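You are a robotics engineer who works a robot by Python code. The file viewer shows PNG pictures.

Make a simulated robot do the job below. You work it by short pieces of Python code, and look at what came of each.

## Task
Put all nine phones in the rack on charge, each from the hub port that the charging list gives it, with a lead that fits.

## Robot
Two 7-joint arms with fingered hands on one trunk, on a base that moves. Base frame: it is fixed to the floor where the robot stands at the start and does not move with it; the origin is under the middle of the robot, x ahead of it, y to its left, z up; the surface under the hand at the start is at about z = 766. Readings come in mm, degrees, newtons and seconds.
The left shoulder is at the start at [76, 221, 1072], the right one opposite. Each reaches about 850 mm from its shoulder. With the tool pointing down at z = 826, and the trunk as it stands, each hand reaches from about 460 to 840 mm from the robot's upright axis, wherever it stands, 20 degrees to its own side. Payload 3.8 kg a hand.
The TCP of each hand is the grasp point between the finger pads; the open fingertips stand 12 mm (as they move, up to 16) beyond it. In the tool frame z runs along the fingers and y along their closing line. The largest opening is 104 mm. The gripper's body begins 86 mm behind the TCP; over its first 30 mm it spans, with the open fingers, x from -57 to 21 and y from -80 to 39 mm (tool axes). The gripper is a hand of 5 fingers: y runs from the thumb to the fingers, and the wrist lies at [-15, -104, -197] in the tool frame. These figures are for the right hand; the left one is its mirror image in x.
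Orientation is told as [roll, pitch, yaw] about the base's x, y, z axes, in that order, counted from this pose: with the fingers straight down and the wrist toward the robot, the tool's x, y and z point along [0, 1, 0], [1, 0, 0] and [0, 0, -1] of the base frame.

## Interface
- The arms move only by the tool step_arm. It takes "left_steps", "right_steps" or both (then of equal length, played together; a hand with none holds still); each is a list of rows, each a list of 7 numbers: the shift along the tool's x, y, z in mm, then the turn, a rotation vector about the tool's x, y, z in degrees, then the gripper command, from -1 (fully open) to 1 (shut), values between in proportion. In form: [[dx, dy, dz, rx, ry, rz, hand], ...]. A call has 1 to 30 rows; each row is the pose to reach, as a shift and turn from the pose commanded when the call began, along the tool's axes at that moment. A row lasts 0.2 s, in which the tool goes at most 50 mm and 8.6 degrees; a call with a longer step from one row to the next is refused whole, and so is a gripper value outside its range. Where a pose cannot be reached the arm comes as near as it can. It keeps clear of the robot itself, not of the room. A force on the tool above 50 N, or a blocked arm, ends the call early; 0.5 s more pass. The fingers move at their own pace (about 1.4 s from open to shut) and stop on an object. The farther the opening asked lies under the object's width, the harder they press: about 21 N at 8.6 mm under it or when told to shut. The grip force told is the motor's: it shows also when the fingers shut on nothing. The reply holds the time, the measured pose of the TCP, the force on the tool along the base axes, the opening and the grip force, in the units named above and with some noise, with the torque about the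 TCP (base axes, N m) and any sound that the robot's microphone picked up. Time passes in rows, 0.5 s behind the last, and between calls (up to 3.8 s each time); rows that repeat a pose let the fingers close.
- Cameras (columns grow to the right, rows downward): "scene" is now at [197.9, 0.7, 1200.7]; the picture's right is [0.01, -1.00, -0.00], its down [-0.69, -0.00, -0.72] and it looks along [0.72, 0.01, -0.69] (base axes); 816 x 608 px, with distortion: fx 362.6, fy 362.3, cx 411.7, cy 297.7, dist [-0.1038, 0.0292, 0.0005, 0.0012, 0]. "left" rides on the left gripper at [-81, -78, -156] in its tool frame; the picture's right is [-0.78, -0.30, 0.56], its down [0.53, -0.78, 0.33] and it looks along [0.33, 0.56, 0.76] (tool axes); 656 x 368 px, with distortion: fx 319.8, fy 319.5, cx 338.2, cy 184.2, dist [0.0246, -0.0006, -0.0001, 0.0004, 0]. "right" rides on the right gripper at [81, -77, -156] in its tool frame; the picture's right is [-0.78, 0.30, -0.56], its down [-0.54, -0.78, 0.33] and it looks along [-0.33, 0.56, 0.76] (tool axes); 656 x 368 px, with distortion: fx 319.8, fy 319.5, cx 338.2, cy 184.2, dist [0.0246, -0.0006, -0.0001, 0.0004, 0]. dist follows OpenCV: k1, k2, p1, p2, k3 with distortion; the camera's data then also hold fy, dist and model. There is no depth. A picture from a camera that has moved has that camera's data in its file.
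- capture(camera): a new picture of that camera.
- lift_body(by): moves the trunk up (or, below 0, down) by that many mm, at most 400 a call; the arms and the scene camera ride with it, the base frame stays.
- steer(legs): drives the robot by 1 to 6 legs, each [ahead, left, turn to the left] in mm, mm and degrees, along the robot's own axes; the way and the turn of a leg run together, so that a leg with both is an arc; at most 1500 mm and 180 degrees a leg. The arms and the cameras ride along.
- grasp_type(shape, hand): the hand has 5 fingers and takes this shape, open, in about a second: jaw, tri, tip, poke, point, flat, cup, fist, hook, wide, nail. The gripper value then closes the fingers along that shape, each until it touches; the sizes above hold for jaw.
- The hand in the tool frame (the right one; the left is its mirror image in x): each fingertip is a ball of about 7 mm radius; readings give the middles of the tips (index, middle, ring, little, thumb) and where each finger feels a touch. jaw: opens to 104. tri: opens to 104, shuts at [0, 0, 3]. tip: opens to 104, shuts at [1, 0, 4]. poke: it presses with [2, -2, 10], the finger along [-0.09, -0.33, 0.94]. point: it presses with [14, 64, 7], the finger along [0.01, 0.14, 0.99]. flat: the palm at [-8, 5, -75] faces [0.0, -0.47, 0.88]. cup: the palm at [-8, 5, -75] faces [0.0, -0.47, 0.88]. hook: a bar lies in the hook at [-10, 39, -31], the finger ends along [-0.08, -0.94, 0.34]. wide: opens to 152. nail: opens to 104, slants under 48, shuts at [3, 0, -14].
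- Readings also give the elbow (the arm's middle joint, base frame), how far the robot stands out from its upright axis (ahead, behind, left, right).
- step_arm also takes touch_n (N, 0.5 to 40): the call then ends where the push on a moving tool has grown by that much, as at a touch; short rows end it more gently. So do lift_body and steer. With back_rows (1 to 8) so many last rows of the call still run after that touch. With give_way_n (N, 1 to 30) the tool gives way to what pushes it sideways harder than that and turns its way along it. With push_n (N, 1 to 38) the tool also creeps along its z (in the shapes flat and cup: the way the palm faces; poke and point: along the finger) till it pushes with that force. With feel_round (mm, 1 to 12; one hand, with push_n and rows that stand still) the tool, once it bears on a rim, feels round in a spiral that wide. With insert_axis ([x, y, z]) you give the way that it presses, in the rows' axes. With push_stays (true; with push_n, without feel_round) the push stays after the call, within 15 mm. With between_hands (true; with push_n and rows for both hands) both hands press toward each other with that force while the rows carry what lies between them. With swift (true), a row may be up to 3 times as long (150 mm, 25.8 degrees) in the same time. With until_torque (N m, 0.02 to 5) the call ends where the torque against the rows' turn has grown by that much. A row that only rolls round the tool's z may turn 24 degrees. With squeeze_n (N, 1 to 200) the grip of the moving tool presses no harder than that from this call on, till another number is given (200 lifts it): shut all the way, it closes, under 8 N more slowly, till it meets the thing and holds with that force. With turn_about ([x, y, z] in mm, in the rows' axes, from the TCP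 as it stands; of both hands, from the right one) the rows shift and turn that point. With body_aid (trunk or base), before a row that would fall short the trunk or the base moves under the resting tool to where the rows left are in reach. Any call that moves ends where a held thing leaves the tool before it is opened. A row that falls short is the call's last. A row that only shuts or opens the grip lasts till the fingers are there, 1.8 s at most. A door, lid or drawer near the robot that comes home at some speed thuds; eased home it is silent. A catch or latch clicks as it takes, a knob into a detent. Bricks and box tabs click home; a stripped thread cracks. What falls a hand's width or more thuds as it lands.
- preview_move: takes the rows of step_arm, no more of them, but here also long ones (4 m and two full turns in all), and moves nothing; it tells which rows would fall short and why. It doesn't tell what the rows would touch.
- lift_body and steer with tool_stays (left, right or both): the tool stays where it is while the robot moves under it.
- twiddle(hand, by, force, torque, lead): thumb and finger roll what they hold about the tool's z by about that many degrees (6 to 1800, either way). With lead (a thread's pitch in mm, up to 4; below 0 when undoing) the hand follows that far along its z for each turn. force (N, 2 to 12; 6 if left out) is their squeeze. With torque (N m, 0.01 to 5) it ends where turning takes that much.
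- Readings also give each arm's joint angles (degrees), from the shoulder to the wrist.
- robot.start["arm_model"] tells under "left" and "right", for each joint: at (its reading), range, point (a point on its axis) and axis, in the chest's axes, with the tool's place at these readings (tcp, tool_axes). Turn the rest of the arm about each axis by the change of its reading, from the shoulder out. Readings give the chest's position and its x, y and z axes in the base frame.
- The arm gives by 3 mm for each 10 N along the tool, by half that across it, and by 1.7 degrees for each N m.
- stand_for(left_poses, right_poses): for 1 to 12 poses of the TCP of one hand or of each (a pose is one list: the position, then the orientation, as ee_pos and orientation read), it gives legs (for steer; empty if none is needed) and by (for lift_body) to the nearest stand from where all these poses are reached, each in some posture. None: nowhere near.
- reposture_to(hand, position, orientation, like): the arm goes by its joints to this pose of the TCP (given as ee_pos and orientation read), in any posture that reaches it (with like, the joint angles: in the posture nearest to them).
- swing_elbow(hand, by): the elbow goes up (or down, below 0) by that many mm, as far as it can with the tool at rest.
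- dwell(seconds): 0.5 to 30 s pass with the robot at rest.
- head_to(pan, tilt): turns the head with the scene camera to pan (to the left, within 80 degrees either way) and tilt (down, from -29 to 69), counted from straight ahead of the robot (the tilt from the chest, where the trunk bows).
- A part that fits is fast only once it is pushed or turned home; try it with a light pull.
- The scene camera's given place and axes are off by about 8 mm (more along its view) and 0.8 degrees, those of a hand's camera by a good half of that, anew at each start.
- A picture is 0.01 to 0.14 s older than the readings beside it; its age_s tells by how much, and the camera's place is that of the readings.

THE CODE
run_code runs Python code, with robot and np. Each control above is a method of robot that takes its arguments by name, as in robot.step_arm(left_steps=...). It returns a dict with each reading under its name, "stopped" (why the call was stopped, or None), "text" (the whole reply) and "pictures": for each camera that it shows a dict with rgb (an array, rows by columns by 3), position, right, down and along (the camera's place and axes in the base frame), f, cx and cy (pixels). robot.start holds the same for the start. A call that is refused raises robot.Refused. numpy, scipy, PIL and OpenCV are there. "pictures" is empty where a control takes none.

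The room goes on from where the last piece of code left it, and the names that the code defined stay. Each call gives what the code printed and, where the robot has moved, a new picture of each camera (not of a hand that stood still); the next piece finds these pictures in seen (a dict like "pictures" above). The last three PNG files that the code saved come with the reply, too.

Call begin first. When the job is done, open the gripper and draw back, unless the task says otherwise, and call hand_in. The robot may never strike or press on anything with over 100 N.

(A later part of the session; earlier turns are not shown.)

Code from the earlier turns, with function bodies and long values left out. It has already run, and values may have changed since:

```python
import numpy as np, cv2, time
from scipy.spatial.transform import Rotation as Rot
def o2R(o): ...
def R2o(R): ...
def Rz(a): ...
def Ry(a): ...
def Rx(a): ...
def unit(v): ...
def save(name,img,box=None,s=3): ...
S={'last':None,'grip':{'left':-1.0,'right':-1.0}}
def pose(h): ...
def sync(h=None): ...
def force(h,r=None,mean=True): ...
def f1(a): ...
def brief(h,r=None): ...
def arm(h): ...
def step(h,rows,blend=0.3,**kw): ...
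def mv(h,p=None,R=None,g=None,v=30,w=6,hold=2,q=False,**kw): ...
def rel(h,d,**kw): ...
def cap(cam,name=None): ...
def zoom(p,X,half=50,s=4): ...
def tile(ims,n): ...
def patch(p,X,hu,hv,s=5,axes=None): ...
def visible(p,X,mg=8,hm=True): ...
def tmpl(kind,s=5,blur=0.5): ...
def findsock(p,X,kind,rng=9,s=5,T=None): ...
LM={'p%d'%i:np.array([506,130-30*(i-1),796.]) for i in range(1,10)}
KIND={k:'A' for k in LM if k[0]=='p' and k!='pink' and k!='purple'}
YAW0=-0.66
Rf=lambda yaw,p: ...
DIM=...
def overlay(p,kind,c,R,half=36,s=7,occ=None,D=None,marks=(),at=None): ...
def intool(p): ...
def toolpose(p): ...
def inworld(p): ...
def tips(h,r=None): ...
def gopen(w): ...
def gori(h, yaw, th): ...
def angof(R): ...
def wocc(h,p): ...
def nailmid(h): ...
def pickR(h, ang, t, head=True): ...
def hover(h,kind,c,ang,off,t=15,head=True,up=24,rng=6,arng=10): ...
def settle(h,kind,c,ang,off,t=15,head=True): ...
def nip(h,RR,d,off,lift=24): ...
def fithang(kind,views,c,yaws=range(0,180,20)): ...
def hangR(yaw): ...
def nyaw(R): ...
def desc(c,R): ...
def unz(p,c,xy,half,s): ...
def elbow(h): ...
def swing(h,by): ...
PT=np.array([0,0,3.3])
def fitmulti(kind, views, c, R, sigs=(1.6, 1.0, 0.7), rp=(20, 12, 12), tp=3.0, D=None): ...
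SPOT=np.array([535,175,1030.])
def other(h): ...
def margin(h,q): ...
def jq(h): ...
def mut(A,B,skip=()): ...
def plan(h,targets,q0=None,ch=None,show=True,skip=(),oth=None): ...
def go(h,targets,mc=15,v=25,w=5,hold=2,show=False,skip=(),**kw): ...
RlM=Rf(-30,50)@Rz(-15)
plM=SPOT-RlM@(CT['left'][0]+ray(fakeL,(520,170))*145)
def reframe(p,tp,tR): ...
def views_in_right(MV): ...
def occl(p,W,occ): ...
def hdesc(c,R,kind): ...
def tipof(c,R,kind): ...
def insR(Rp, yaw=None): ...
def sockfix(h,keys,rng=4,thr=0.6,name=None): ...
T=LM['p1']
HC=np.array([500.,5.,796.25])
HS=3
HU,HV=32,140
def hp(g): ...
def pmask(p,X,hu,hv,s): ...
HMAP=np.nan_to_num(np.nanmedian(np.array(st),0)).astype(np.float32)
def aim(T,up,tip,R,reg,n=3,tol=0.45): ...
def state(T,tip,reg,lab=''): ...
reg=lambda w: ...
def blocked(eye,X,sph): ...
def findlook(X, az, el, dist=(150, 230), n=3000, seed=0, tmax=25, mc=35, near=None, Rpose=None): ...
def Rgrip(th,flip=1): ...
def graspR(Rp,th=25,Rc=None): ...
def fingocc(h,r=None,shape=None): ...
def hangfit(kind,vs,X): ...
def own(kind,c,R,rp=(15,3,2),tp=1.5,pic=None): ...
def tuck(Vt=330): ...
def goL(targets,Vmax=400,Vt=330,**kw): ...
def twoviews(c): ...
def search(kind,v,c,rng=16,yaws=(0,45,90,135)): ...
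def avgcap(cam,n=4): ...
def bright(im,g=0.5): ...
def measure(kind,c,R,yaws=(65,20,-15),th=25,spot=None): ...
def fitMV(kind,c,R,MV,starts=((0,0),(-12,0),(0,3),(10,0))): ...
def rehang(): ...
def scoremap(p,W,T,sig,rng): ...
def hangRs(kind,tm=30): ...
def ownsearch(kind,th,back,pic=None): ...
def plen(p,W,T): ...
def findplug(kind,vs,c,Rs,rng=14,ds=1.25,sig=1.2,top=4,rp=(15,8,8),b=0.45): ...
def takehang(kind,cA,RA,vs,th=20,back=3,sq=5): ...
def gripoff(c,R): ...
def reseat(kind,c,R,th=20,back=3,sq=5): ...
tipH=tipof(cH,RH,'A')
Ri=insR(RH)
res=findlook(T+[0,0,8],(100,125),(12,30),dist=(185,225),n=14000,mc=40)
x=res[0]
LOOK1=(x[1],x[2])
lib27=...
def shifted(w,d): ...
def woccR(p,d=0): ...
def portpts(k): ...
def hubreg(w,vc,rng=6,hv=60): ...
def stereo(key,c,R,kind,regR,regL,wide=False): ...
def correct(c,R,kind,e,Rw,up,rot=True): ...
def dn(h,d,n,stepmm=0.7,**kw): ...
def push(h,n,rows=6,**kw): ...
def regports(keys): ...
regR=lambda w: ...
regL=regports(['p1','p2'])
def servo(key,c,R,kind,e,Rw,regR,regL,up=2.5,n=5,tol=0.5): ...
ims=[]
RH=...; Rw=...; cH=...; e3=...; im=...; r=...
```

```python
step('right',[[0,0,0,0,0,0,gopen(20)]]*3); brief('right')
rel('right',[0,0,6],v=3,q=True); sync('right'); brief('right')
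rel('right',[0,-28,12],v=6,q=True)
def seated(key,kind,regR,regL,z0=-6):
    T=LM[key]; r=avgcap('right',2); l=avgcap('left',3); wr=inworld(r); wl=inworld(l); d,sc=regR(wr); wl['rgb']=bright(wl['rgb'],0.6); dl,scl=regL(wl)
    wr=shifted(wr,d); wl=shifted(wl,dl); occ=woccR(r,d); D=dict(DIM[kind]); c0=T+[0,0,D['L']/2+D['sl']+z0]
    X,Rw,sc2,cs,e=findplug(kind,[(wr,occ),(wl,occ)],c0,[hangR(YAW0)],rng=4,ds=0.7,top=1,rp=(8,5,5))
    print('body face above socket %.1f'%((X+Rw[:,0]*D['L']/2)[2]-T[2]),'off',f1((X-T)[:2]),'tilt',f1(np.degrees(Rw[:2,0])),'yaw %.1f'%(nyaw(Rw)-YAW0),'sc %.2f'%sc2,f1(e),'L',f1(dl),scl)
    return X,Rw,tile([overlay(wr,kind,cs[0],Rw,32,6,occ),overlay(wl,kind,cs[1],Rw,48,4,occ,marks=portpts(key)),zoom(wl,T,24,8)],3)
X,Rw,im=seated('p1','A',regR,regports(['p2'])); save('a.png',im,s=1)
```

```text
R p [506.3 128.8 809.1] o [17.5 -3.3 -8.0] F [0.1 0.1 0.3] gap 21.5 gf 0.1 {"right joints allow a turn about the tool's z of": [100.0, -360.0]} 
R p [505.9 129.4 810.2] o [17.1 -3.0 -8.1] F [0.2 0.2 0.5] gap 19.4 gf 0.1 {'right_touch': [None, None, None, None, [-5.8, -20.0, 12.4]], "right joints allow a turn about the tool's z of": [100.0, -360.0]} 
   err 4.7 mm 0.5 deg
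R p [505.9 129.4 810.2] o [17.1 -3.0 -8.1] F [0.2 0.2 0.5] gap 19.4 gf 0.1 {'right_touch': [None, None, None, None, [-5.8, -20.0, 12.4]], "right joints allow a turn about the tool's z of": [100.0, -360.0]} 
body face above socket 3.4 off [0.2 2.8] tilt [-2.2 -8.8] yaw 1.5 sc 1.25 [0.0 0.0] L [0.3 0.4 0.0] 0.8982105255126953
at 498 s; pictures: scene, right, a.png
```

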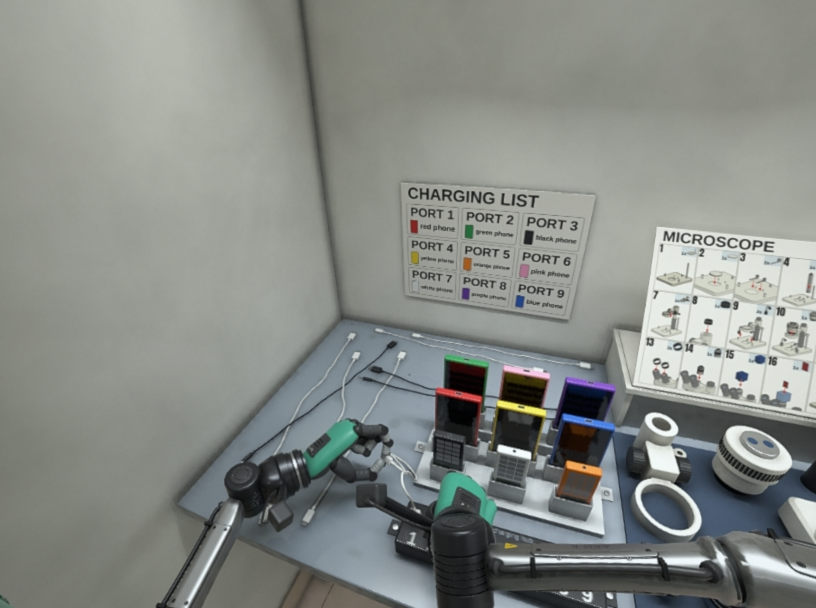

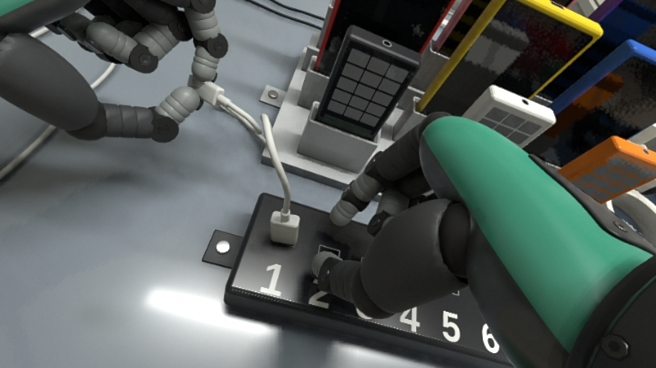

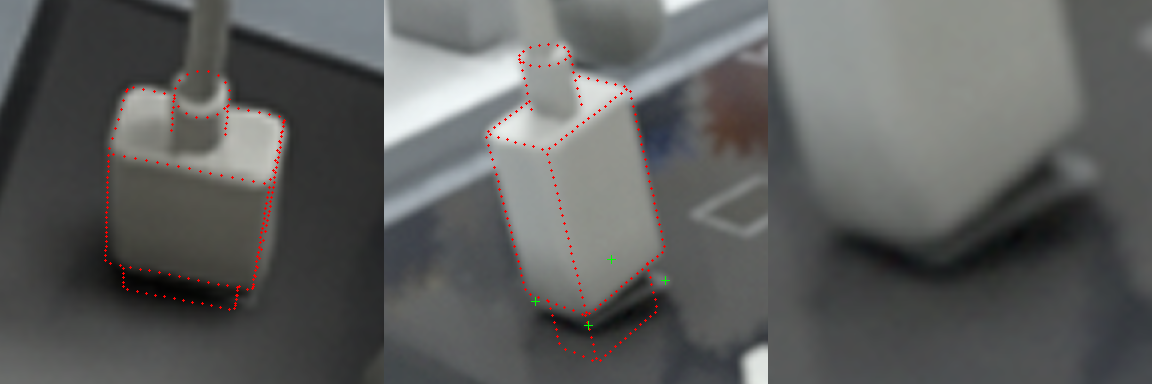

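```python
r=cap('right'); wr=inworld(r); d,_=regR(wr); tp,tR=toolpose(r); bias=pose('right')[0]-(tp-d)   # commanded minus true (hub frame)
Rg=graspR(Rw,10); gp=X-Rw[:,0]*6; print(R2o(Rg),bias)
go('right',[(gp-Rg@PT+[0,-24,4]+bias,Rg),(gp-Rg@PT+bias,Rg)],mc=5,v=6,w=3,hold=3)
r=cap('right'); wr=inworld(r); d,_=regR(wr); tp,tR=toolpose(r); e=gp-(tp-d+tR@PT); print('off',e)
if np.linalg.norm(e)>1: rel('right',e,q=True,v=4,hold=3)
step('right',[[0,0,0,0,0,0,1]]*5,squeeze_n=10); brief('right')
cH=PT+Rgrip(10)[:,0]*6; RH=pose('right')[1].T@Rw
cH,RH,e3,Rw,im=stereo('p1',cH,RH,'A',regR,regports(['p2'])); ims=[im]
# set upright about the tip
p,Rc=pose('right'); tipW=p+Rc@tipof(cH,RH,'A')-Rw[:,0]*2; dR=Rot.align_vectors([[0,0,-1.]],[Rw[:,0]])[0].as_matrix()
mv('right',tipW+dR@(p-tipW),dR@Rc,v=1.5,w=2)
cH,RH,e3,Rw,im=stereo('p1',cH,RH,'A',regR,regports(['p2'])); ims.append(im)
save('a.png',tile(ims,2),s=1)
```

```text
[1.23 2.37 0.85] [-1.53  1.39 -0.46]
off [ 0.54 -0.76  0.6 ]
R p [508.7 130.8 819.3] o [1.1 2.0 0.8] F [1.1 -0.5 0.1] gap 3.0 gf 9.9 {'right_touch': [[2.5, 3.1, 4.7], None, None, None, [0.7, -5.9, 2.2]], "right joints allow a turn about the tool's z of": [70.0, -70.0]} 
tip-socket [0.4 -1.2 -6.2] tilt [-1.5 -8.3] yaw 2.2 | sc 1.08 [0.3 0.4] reg R [-1.1 2.1] 0.91 L [0.3 0.4] 0.00 | c [-1.2 -0.9 9.9]  theta 9.5 lean 0.4 twist -0.8
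R p [508.0 126.0 820.4] o [9.6 0.5 1.0] F [3.2 0.5 0.7] gap 2.7 gf 10.0 {'right_touch': [[3.3, 3.0, 4.6], None, None, None, [1.4, -5.1, 1.6]], "right joints allow a turn about the tool's z of": [110.0, -170.0]} 
tip-socket [0.4 -0.8 -5.3] tilt [2.3 -3.9] yaw 2.0 | sc 1.20 [0.0 0.1] reg R [-1.4 0.3] 0.92 L [0.3 0.4] 0.00 | c [-0.9 -0.9 9.6]  theta 13.5 lean 2.8 twist -0.1
at 507 s; pictures: scene, right, a.png
```

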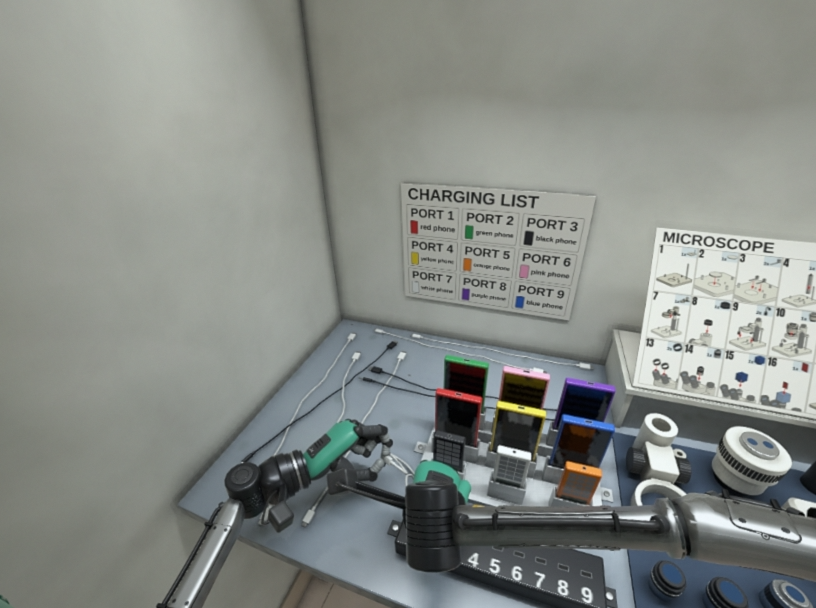

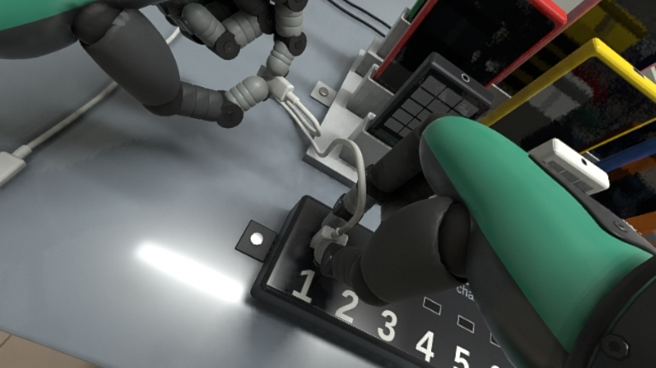

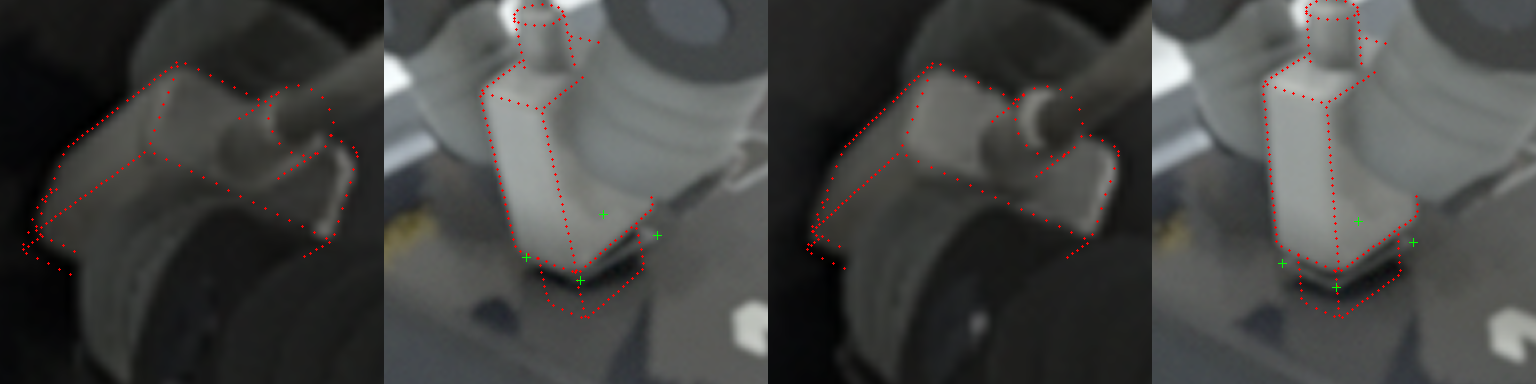

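```python
rel('right',[1.0,-1.5,0],q=True,v=2,hold=3); print(f1(force('right')))
step('right',[[0,0,0,0,0,0,1]]*3,squeeze_n=200); ims=[]
regL=regports(['p2'])
for n in [12,17]:
    r=push('right',n,rows=8); brief('right')
    cH,RH,e3,Rw,im=stereo('p1',cH,RH,'A',regR,regL,wide=True); ims.append(im)
save('a.png',tile(ims,2),s=1)
```

```text
[1.6 0.5 2.3]
R p [508.9 126.2 814.5] o [9.9 0.3 1.1] F [1.8 0.8 8.3] gap 2.1 gf 20.7 {'right_touch': [[2.0, 3.0, 3.8], None, None, None, [1.9, -5.2, 2.8]], "right joints allow a turn about the tool's z of": [100.0, -170.0], 'heard': 'snap'} 
tip-socket [-0.2 -1.4 -9.2] tilt [-1.7 -0.5] yaw 4.5 | sc 1.05 [0.0 0.0] reg R [-0.9 2.6] 0.89 L [0.3 0.4] 0.00 | c [-0.9 -1.5 7.9]  theta 10.3 lean -1.4 twist -2.7
R p [508.3 124.0 814.0] o [10.0 0.2 1.1] F [1.1 -1.4 16.2] gap 2.2 gf 20.7 {'right_touch': [[2.2, 2.5, 3.5], None, None, None, [1.5, -6.3, 2.3]], "right joints allow a turn about the tool's z of": [100.0, -170.0]} 
tip-socket [-0.0 -1.2 -8.5] tilt [-1.1 -0.5] yaw 4.6 | sc 1.05 [0.4 0.7] reg R [-1.5 1.0] 0.89 L [0.3 0.4] 0.00 | c [-0.5 -1.7 6.6]  theta 10.5 lean -0.9 twist -2.9
at 512 s; pictures: scene, right, a.png
```

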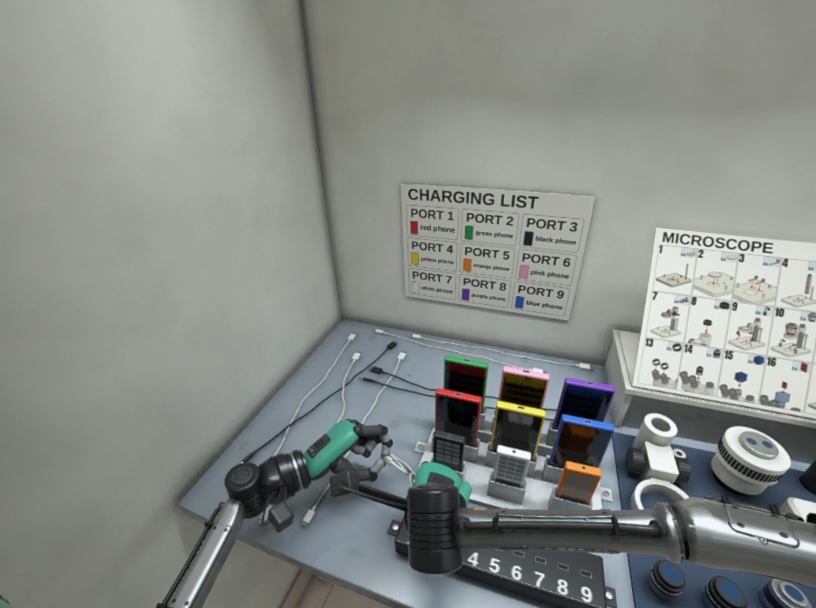

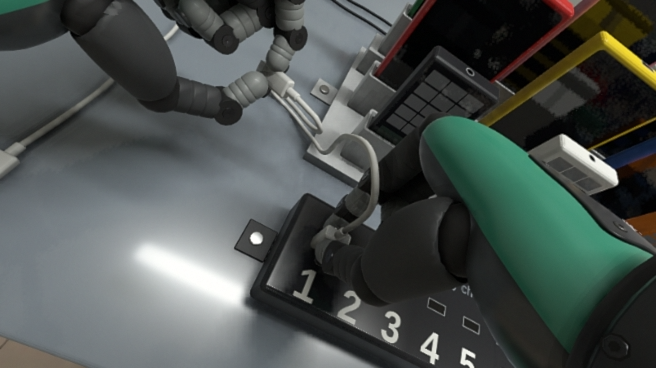

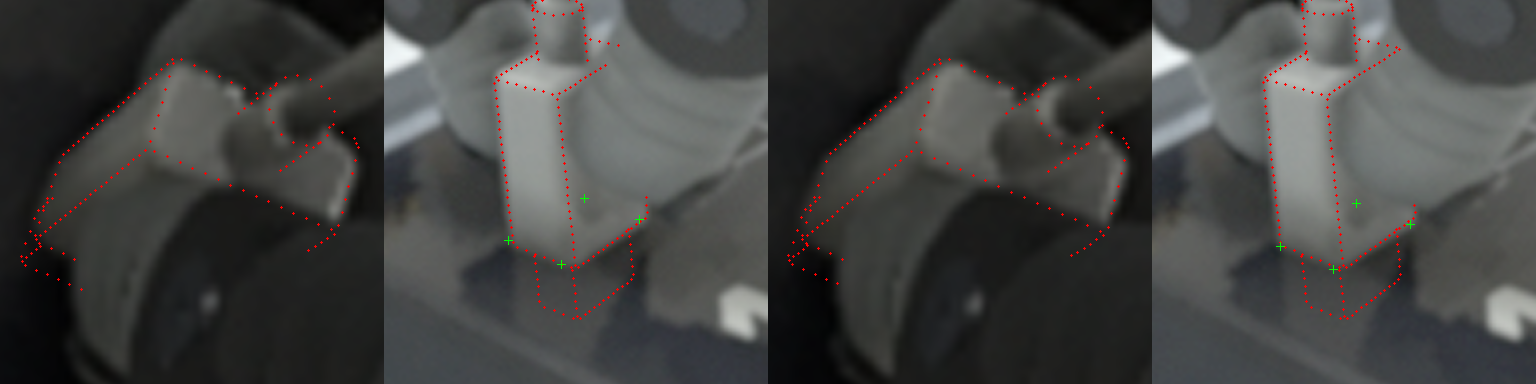

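```python
lib28 = r'''
def unload(h='right'):
    for i in range(5):
        F=force(h)
        if F[2]<1.5: break
        p,R=pose(h); step(h,[list(R.T@np.array([0,0,min(6,F[2]/2.6)]))+[0,0,0,S['grip'][h]]]*3)
    sync(h); return force(h)
def letgo(kind,out=(0,-26,14)):
    F=unload(); step('right',[[0,0,0,0,0,0,gopen(DIM[kind]['H']+13)]]*3,squeeze_n=200); sync('right')
    rel('right',[0,0,4],v=3,q=True,hold=0); rel('right',out,v=6,q=True); print('let go, F before',f1(F),'after',f1(force('right')))
def Lgrip(t):
    a=np.array([np.cos(np.radians(t)),0,-np.sin(np.radians(t))]); w=np.array([0,1.,0]); return np.c_[a,w,np.cross(a,w)]
'''
open('lib28.py','w').write(lib28); exec(lib28)
letgo('A'); X,Rw,im=seated('p1','A',regR,regports(['p2']),z0=-8.5)
go('right',[([510,60,900],gori('right',0,-20)),([540,20,1010],gori('right',0,-25))],v=15,mc=10)
HOc=np.array([585,195,1005.]); RlH=o2R([0,0,-8])@Ry(-58)@Rx(-45)
plan('left',[([600,250,930],Rf(-20,45)),(HOc-RlH@[-8,-2,-8],RlH)])
Pw=RlH@Lgrip(17); RrH=Pw@Rgrip(18,1).T; print(Pw[:,0],R2o(RrH),RrH)
plan('right',[(HOc-RrH@[30,0,30],RrH)])
save('a.png',im,s=0.8)
```

```text
let go, F before [2.6 1.3 0.3] after [0.0 -0.2 0.1]
body face above socket -0.3 off [0.4 -1.2] tilt [1.2 -1.4] yaw 1.6 sc 1.16 [0.1 0.2] L [0.3 0.0 0.0] 0.8640347123146057
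[600.0 250.0 930.0] q [-11  14  15 121  64 -36 -44] e0/0 el [ 86 300 923] thumb-rack:67 wrist-table:68 index-rack:70 
[592.1 194.7 996.0] q [ -8 -12  18 130  50 -46   7] e0/0 el [101 167 915] index-red:111 thumb-black:113 thumb-red:116 
[-0.11  0.7  -0.7 ] [ 46.11  37.32 -39.75] [[ 0.78  0.61  0.14]
 [ 0.25 -0.51  0.82]
 [ 0.57 -0.61 -0.55]]
[557.5 162.7 1004.3] q [ 80  16 -82 106  49 -75 159] e0/0 el [ 416 -275 1133] index-red:97 index-black:106 index-yellow:108
at 523 s; pictures: scene, right, a.png
```

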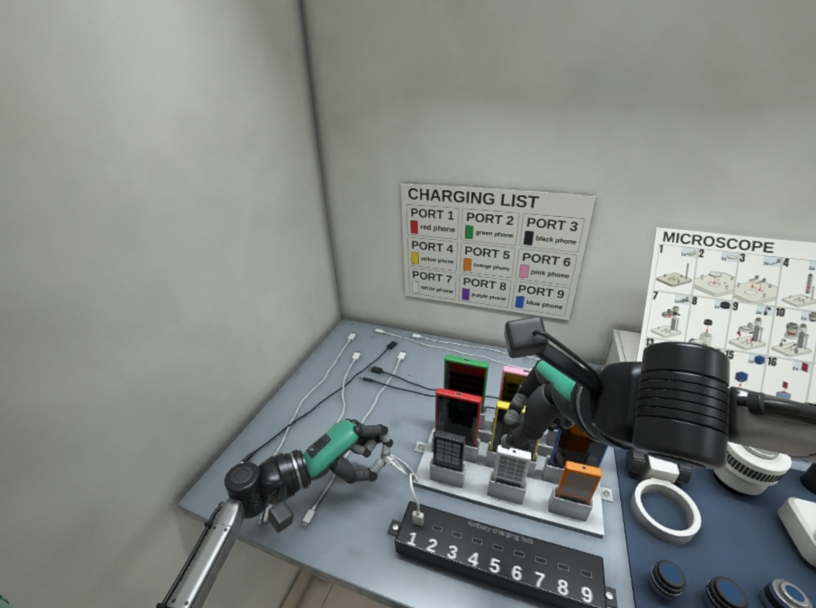

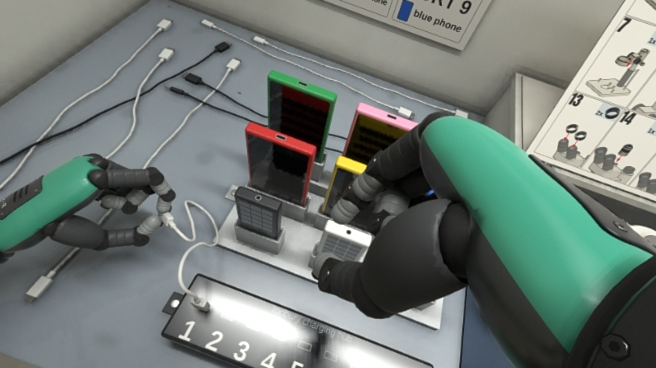

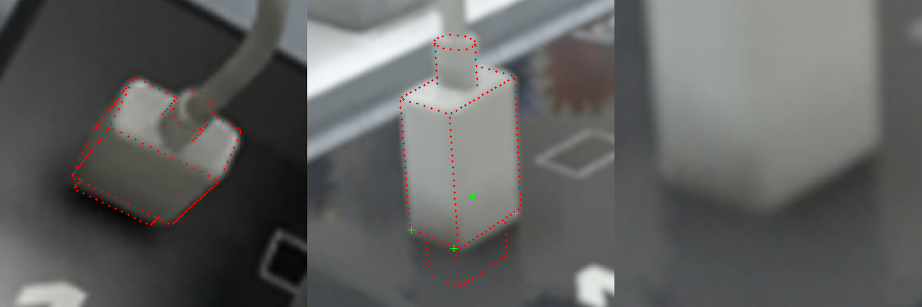

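```python
goL([([600,250,930],Rf(-20,45)),(HOc-RlH@[-8,-2,-8],RlH)],v=12,w=4); arm('left')
swing('right',-120)
go('right',(HOc-RrH@[35,0,55],RrH),v=15,w=4,show=True,hold=3)
l=avgcap('left',2); r=cap('right'); wl=inworld(l); wr=inworld(r); tpl,tRl=toolpose(l)
save('a.png',tile([zoom(wl,HOc,40,5),zoom(wr,HOc,40,5)],2),s=1)
```

```text
left q [-12.4, 6.9, 10.6, 129.5, 46.6, -32.8, 25.2] elbow [80.5 261.6 915.5] chest [97.4 -0.5 1205.6]
   right q [62.5, 37.3, -61.8, 126.7, 40.3, -80.4, 85.0] elbow [353.0 -380.9 1079.4] chest [97.5 -0.7 1205.0]
[550.1 140.9 1015.3] q [ 53  10 -57 111  31 -93 139] e0/0 el [ 365 -248 1019] thumb-o.thumb:53 index-red:110 index-yellow:113
at 534 s; pictures: scene, right, left, a.png
```

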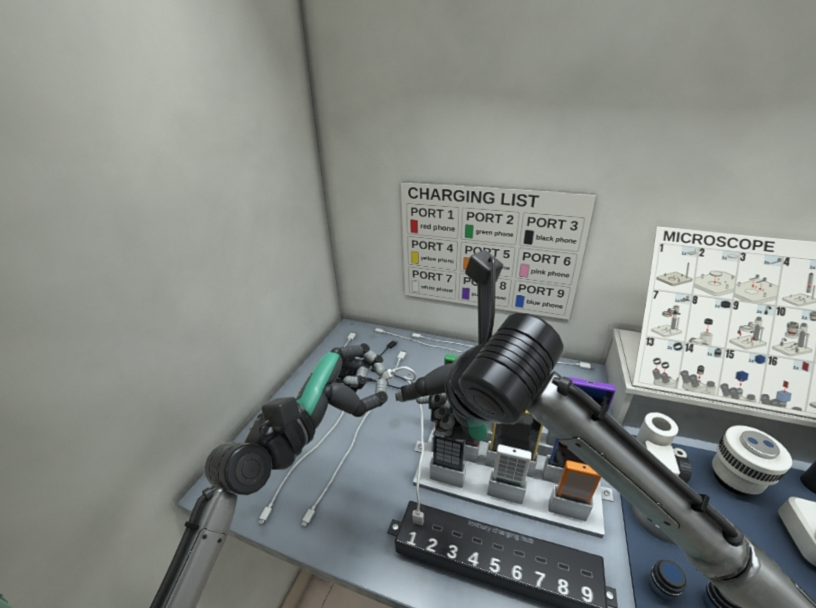

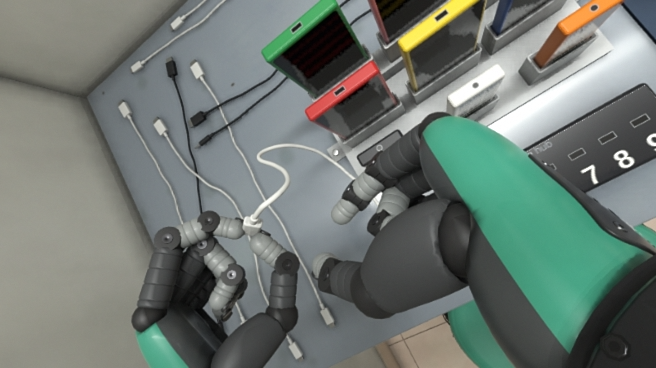

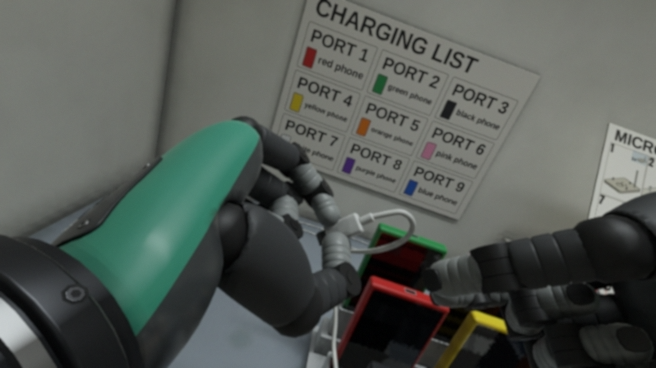

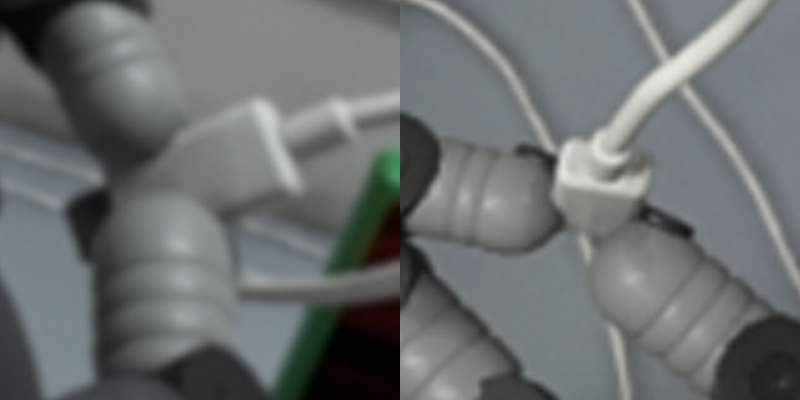

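```python
lib29 = r'''
def fitheld(kind,cL,RL_,wide=True):
    # plug held by the left hand: fit in both hand cameras; returns world pose (right hand's reckoning) and pose in the left tool frame
    l=avgcap('left',2); r=avgcap('right',2); l['rgb']=bright(l['rgb'],0.7); wl=inworld(l); wr=inworld(r); tpl,tRl=toolpose(l)
    occ=np.vstack([wocc('left',l),wocc('right',r)]); c0=tpl+tRl@cL; Rw=tRl@RL_
    Rs=[Rw@Ry(b)@Rx(a) for b in([-30,-20,-10,0,10,20,30] if wide else [-8,0,8]) for a in([-12,0,12] if wide and kind!='B' else [0])]
    X,Rw,sc,cs,e=findplug(kind,[(wl,occ),(wr,occ)],c0,Rs,rng=5,ds=0.8,top=3,rp=(12,8,6))
    d=unit(cs[1]-wr['position']); Xr=cs[1]+d*((X-cs[1])@d); cl,Rl=tRl.T@(X-tpl),tRl.T@Rw
    print('held: in left c',f1(cl),'axis',Rl[:,0],'width',Rl[:,1],'sc %.2f'%sc,f1(e))
    return Xr,Rw,cl,Rl,tile([overlay(wl,kind,cs[0],Rw,38,5,occ),overlay(wr,kind,cs[1],Rw,32,6,occ)],2)
'''
open('lib29.py','w').write(lib29); exec(lib29)
X,Rw,cL,RL_,im1=fitheld('C',np.array([-7.7,-2.2,-8.]),Lgrip(17))
Rg=graspR(Rw,18); gp=X-Rw[:,0]*5; print(R2o(Rg))
mv('right',g=gopen(26),q=True,hold=2)
go('right',(gp-Rg@PT-Rg@[16,0,14],Rg),v=6,w=3,hold=3,skip=('index','thumb'),mc=5,show=True)
X,Rw,cL,RL_,im2=fitheld('C',cL,RL_,wide=False)
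save('a.png',tile([im1,im2],2),s=1)
```

```text
held: in left c [-10.2 -2.5 -8.2] axis [ 0.97  0.03 -0.24] width [-0.1   0.95 -0.29] sc 1.16 [1.3 1.1]
[ 55.45  25.1  -24.41]
[575.2 169.7 1006.9] q [ 54  12 -62 107  24 -76 129] e0/0 el [ 364 -256 1020] curl-o.thumb:47 index-red:87 curl-red:95 
R p [578.8 168.9 1004.6] o [55.5 25.3 -24.3] F [0.0 -0.2 0.3] gap 23.8 gf 0.0 {"right joints allow a turn about the tool's z of": [90.0, -360.0]} 
   err 4.4 mm 0.2 deg
held: in left c [-10.2 -2.0 -7.9] axis [ 0.97  0.04 -0.24] width [-0.11  0.95 -0.29] sc 1.14 [0.8 0.8]
at 537 s; pictures: scene, right, a.png
```

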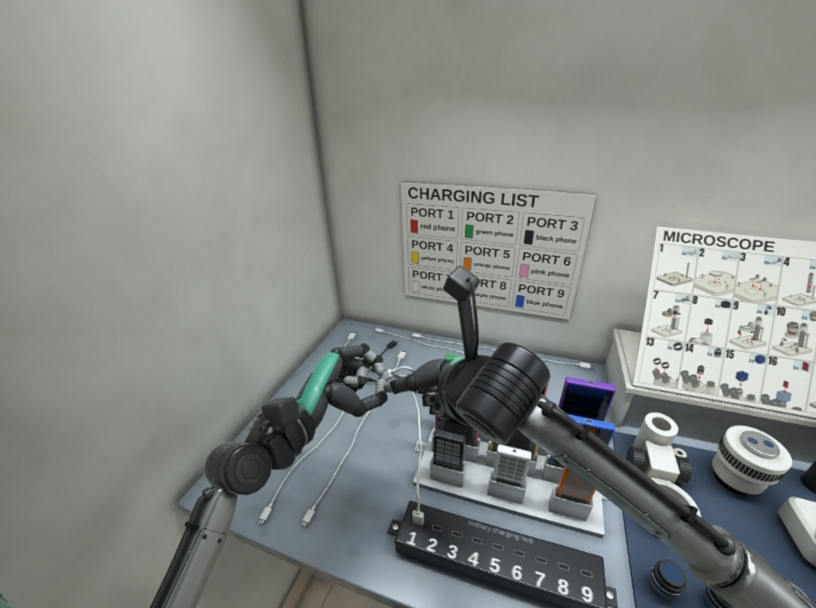

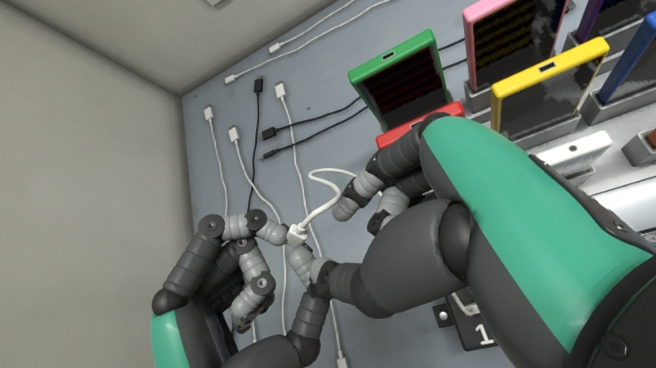

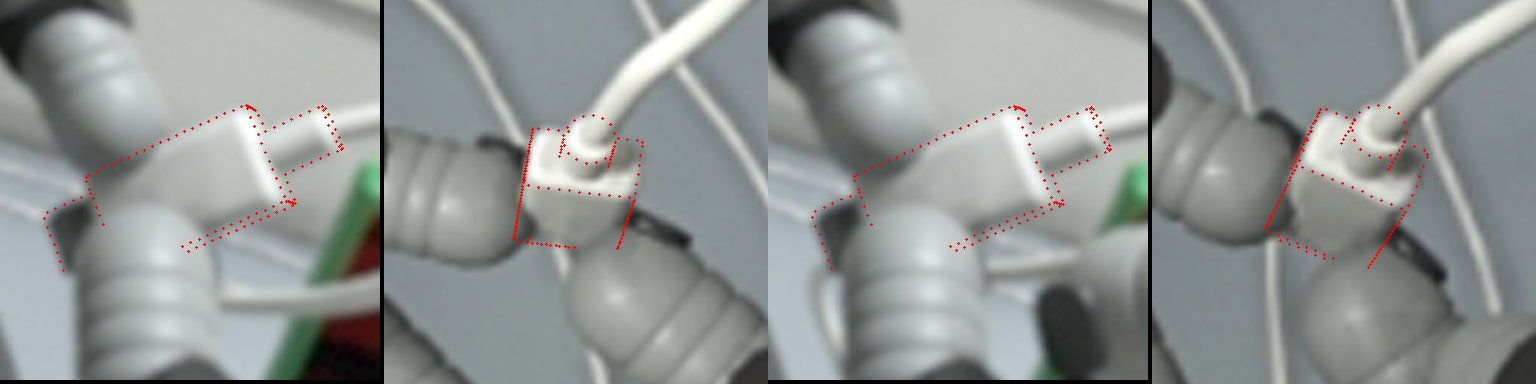

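```python
def handover2(kind,X,Rw,cL,RL_,th=18,back=5,sq=8):
    Rg=graspR(Rw,th)
    for it in range(2):
        tp,tR=toolpose(cap('right')); e=(X-Rw[:,0]*back)-(tp+tR@PT)
        if it and np.linalg.norm(e)<1.0: break
        p,Rc=pose('right'); r=mv('right',p+Rc@PT+e-Rg@PT,Rg,v=3,w=2,hold=3,q=True,touch_n=4)
        X,Rw,cL,RL_,im=fitheld(kind,cL,RL_,wide=False); tp,tR=toolpose(cap('right')); print('off',f1(tR.T@((X-Rw[:,0]*back)-(tp+tR@PT))))
    step('right',[[0,0,0,0,0,0,1]]*6,squeeze_n=sq); brief('right'); print('left force',f1(force('left')))
    return X,Rw,im
X,Rw,im1=handover2('C',X,Rw,cL,RL_)
l=cap('left'); r=cap('right')
save('a.png',tile([im1,zoom(intool(l),[-10,0,-8],48,4),zoom(intool(r),[0,0,3],48,4)],3),s=1)
```

```text
held: in left c [-10.5 -2.0 -8.8] axis [ 0.98  0.04 -0.22] width [-0.08  0.98 -0.17] sc 1.21 [0.2 0.2]
off [-0.5 1.7 -0.4]
held: in left c [-10.3 -2.6 -8.5] axis [ 0.97  0.02 -0.22] width [-0.05  0.99 -0.15] sc 1.33 [1.5 1.4]
off [-0.7 -0.2 0.1]
R p [584.8 188.3 1011.3] o [56.1 24.8 -24.1] F [-0.4 -0.4 0.3] gap 0.0 gf 8.4 {'right_touch': [[2.1, 4.7, 5.0], None, None, None, [0.1, -2.6, 5.5]], "right joints allow a turn about the tool's z of": [90.0, -360.0]} 
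left force [0.4 0.5 -0.6]
at 543 s; pictures: scene, right
```

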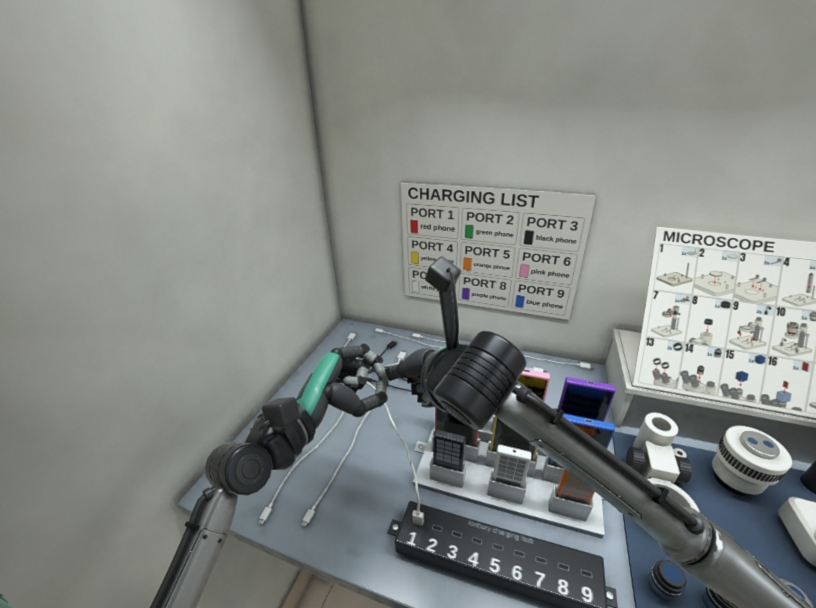

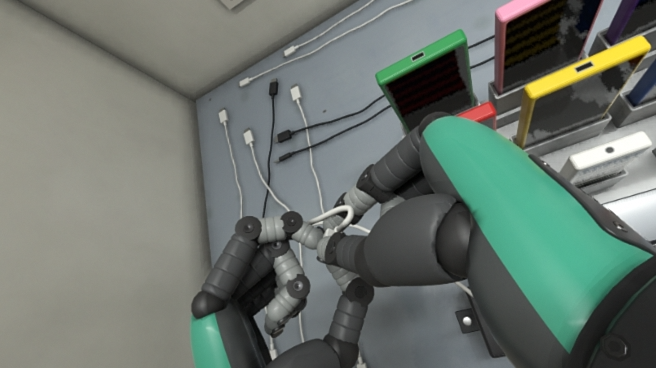

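View /workdir/runs/start0/a.png

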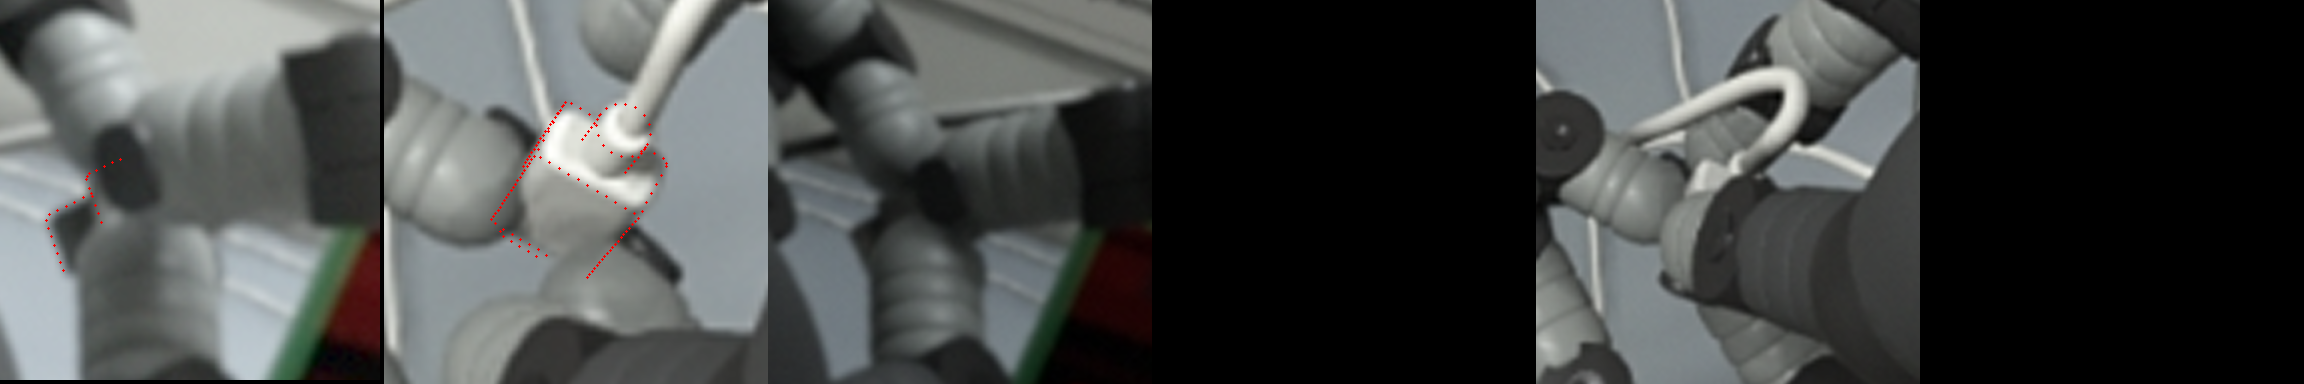

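```python
step('left',[[0,0,0,0,0,0,gopen(27)]]*3,squeeze_n=200); brief('right')
r=mv('left',pose('left')[0]+Rw[:,0]*30,v=5,q=True,touch_n=4); brief('left'); brief('right')
cH,RH,im=ownsearch('C',18,5); print(gripoff(cH,RH))
l=avgcap('left'); l['rgb']=bright(l['rgb'],0.7); r=cap('right'); tp,tR=toolpose(r)
save('a.png',tile([im,overlay(inworld(l),'C',tp+tR@cH,tR@RH,38,5)],2),s=1)
```

```text
R p [584.9 188.3 1010.8] o [56.1 24.7 -24.1] F [-0.2 -0.2 0.2] gap 0.0 gf 8.0 {'right_touch': [[1.9, 4.7, 5.2], None, None, None, [0.1, -1.9, 4.4]], "left joints allow a turn about the tool's z of": [10.0, -10.0]} 
L p [589.5 216.0 974.0] o [-66.1 -22.2 32.3] F [0.2 0.0 -0.1] gap 27.1 gf 0.1 {"left joints allow a turn about the tool's z of": [10.0, -20.0]} 
R p [584.9 188.3 1010.9] o [56.2 24.5 -24.0] F [-0.0 0.3 -0.4] gap 0.0 gf 8.5 {'right_touch': [[0.9, 5.1, 5.0], None, None, None, [0.3, -2.4, 3.9]], "left joints allow a turn about the tool's z of": [10.0, -20.0]} 
c [3.2 0.9 -8.2] tip [-0.4 2.0 8.1] theta 12.5 lean 3.8 twist -7.4 sc 1.12 tips [2.0 9.2 4.5] [-1.4 -7.4 4.1] gf 8.5
[12.79  0.01 -0.86]
at 546 s; pictures: scene, left, a.png
```

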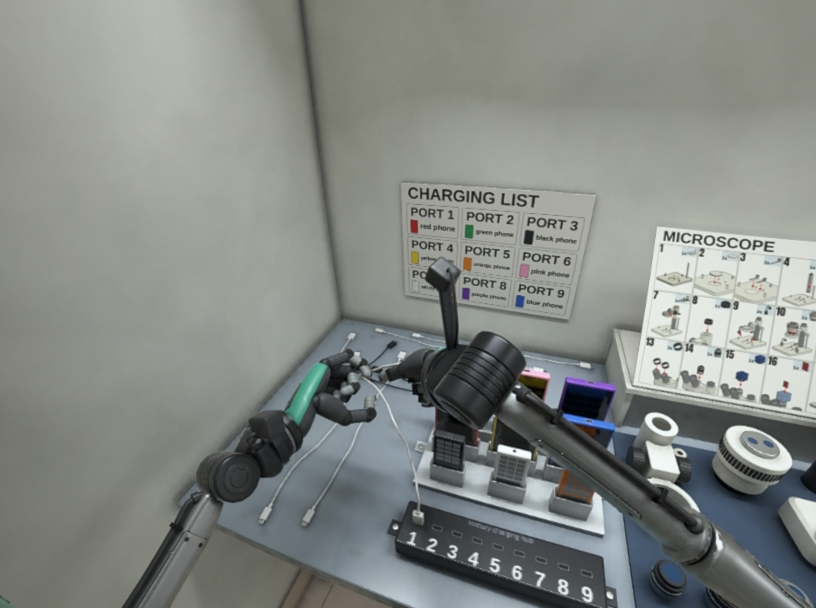

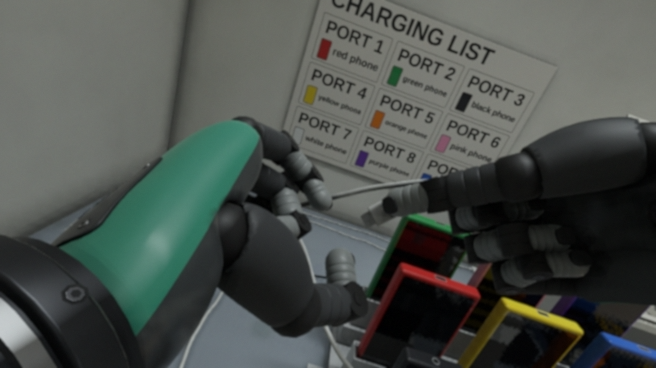

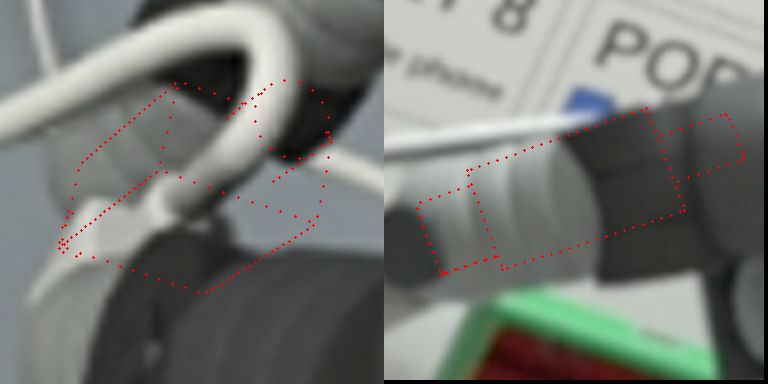

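```python
goL([([600,270,990],Rf(-20,48)@Rz(-5)),(plM,RlM)],v=12,w=4,skip=('index','thumb'))
go('right',[(SPOT+[10,-10,5],gori('right',-15,-30))],v=12,w=4)
lib30 = r'''
def fitMV(kind,c,R,MV,wide=True):
    vs=views_in_right(MV)
    Rs=[R@Rx(a)@Rz(b)@Ry(g) for a in([-15,0,15] if kind!='B' else [0]) for b in([-16,-8,0,8,16] if wide else [0]) for g in([-8,0,8] if wide else [0])]
    X,Rr,sc,cs,e=findplug(kind,vs,c,Rs,rng=6,ds=0.6,top=3,sig=1.5,rp=(15,8,8))
    print(hdesc(X,Rr,kind),'sc %.2f'%sc,f1(e))
    return X,Rr,tile([overlay(v[0],kind,ci,Rr,48,4,v[1]) for v,ci in zip(vs,cs)],4)
'''
open('lib30.py','w').write(lib30); exec(lib30)
cH,RH,im=measure('C',PT+Rgrip(18)[:,0]*6,Rgrip(18),yaws=(-15,25,65),th=18); print(gripoff(cH,RH),S['last']['right_touch'])
save('a.png',im,s=1)
```

```text
c [-4.0 0.9 9.2] tip [-9.4 1.3 25.0] theta 19.1 lean 1.4 twist -0.4 sc 0.86 [0.4 0.6 0.3]
[-6.06  2.4   0.19] [[0.7, 5.5, 4.9], None, None, None, [-0.6, -2.6, 3.9]]
at 560 s; pictures: scene, right, left, a.png
```

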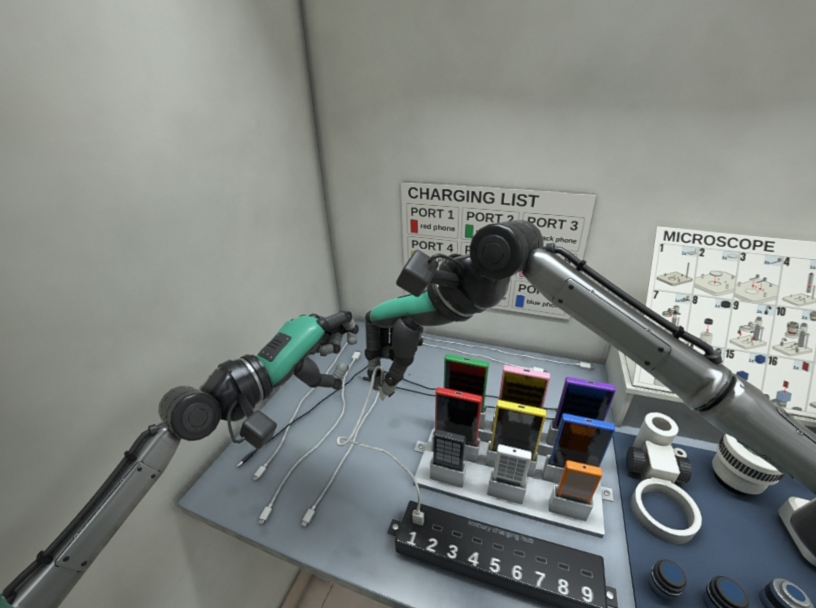

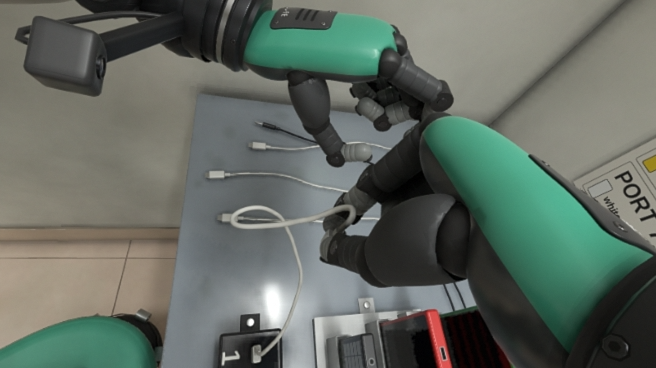

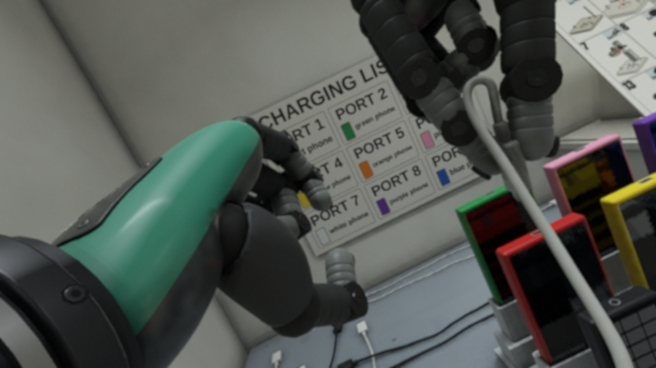

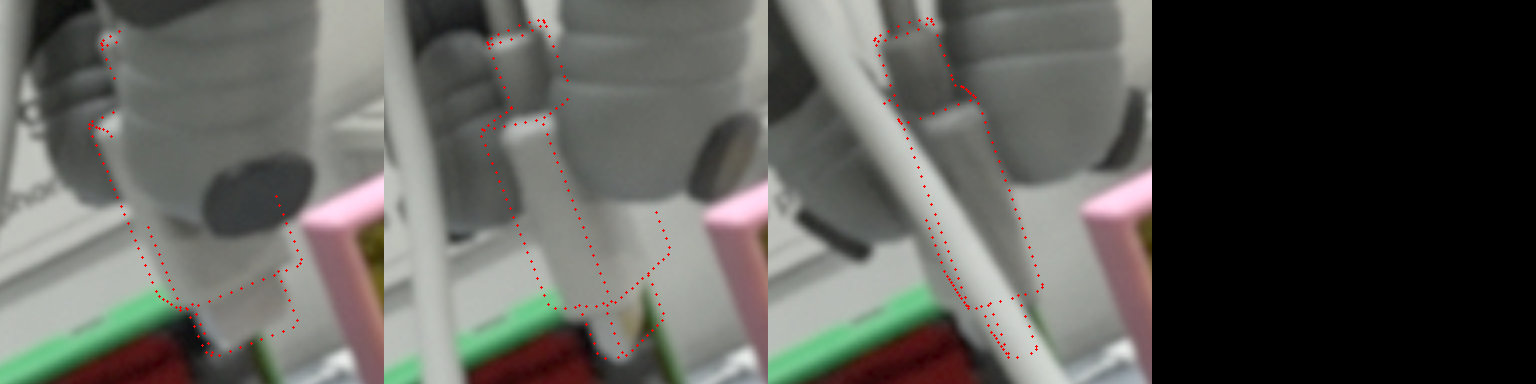

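```python
MV=S['MV'][:2]
for ry in [85,40]:
    go('right',(SPOT+[0,0,12],gori('right',ry,-18)),v=15,hold=3); l=avgcap('left',3); l['rgb']=bright(l['rgb'],0.7); MV.append((l,cap('right')))
vs=views_in_right(MV)
for tw in [-25,-10,5]:
    X,Rr,sc,cs,e=fitmulti('C',vs,cH,Rgrip(19)@Rx(tw),sigs=(1.8,1.1),rp=(30,10,10)); print(hdesc(X,Rr,'C'),sc,f1(e))
X,Rr,sc,cs,e=max([fitmulti('C',vs,cH,Rgrip(19)@Rx(tw),sigs=(1.8,1.1),rp=(30,10,10)) for tw in[-25,-10,10,25]],key=lambda o:o[2]); print(hdesc(X,Rr,'C'),sc,f1(e),tips('right'))
save('a.png',tile([overlay(v[0],'C',ci,Rr,48,4,v[1]) for v,ci in zip(vs,cs)],4),s=1)
```

```text
c [-4.2 1.4 9.9] tip [-8.8 2.1 25.9] theta 16.1 lean 2.1 twist -23.0 1.0863419740867664 [2.6 1.4 3.6 1.2]
c [-4.3 1.7 9.9] tip [-8.8 2.0 26.0] theta 15.6 lean 1.1 twist -24.2 1.0735876180202526 [2.3 1.1 3.4 1.4]
c [-4.4 1.4 9.9] tip [-9.3 1.1 25.8] theta 17.3 lean -1.2 twist -10.9 0.9716270052624959 [2.1 1.4 4.0 0.7]
c [-4.2 1.4 9.9] tip [-8.8 2.1 25.9] theta 16.1 lean 2.1 twist -23.0 1.0863419740867664 [2.6 1.4 3.6 1.2] (array([2. , 9.2, 4.5]), array([-1.4, -7.4,  4.1]))
at 564 s; pictures: scene, right, a.png
```

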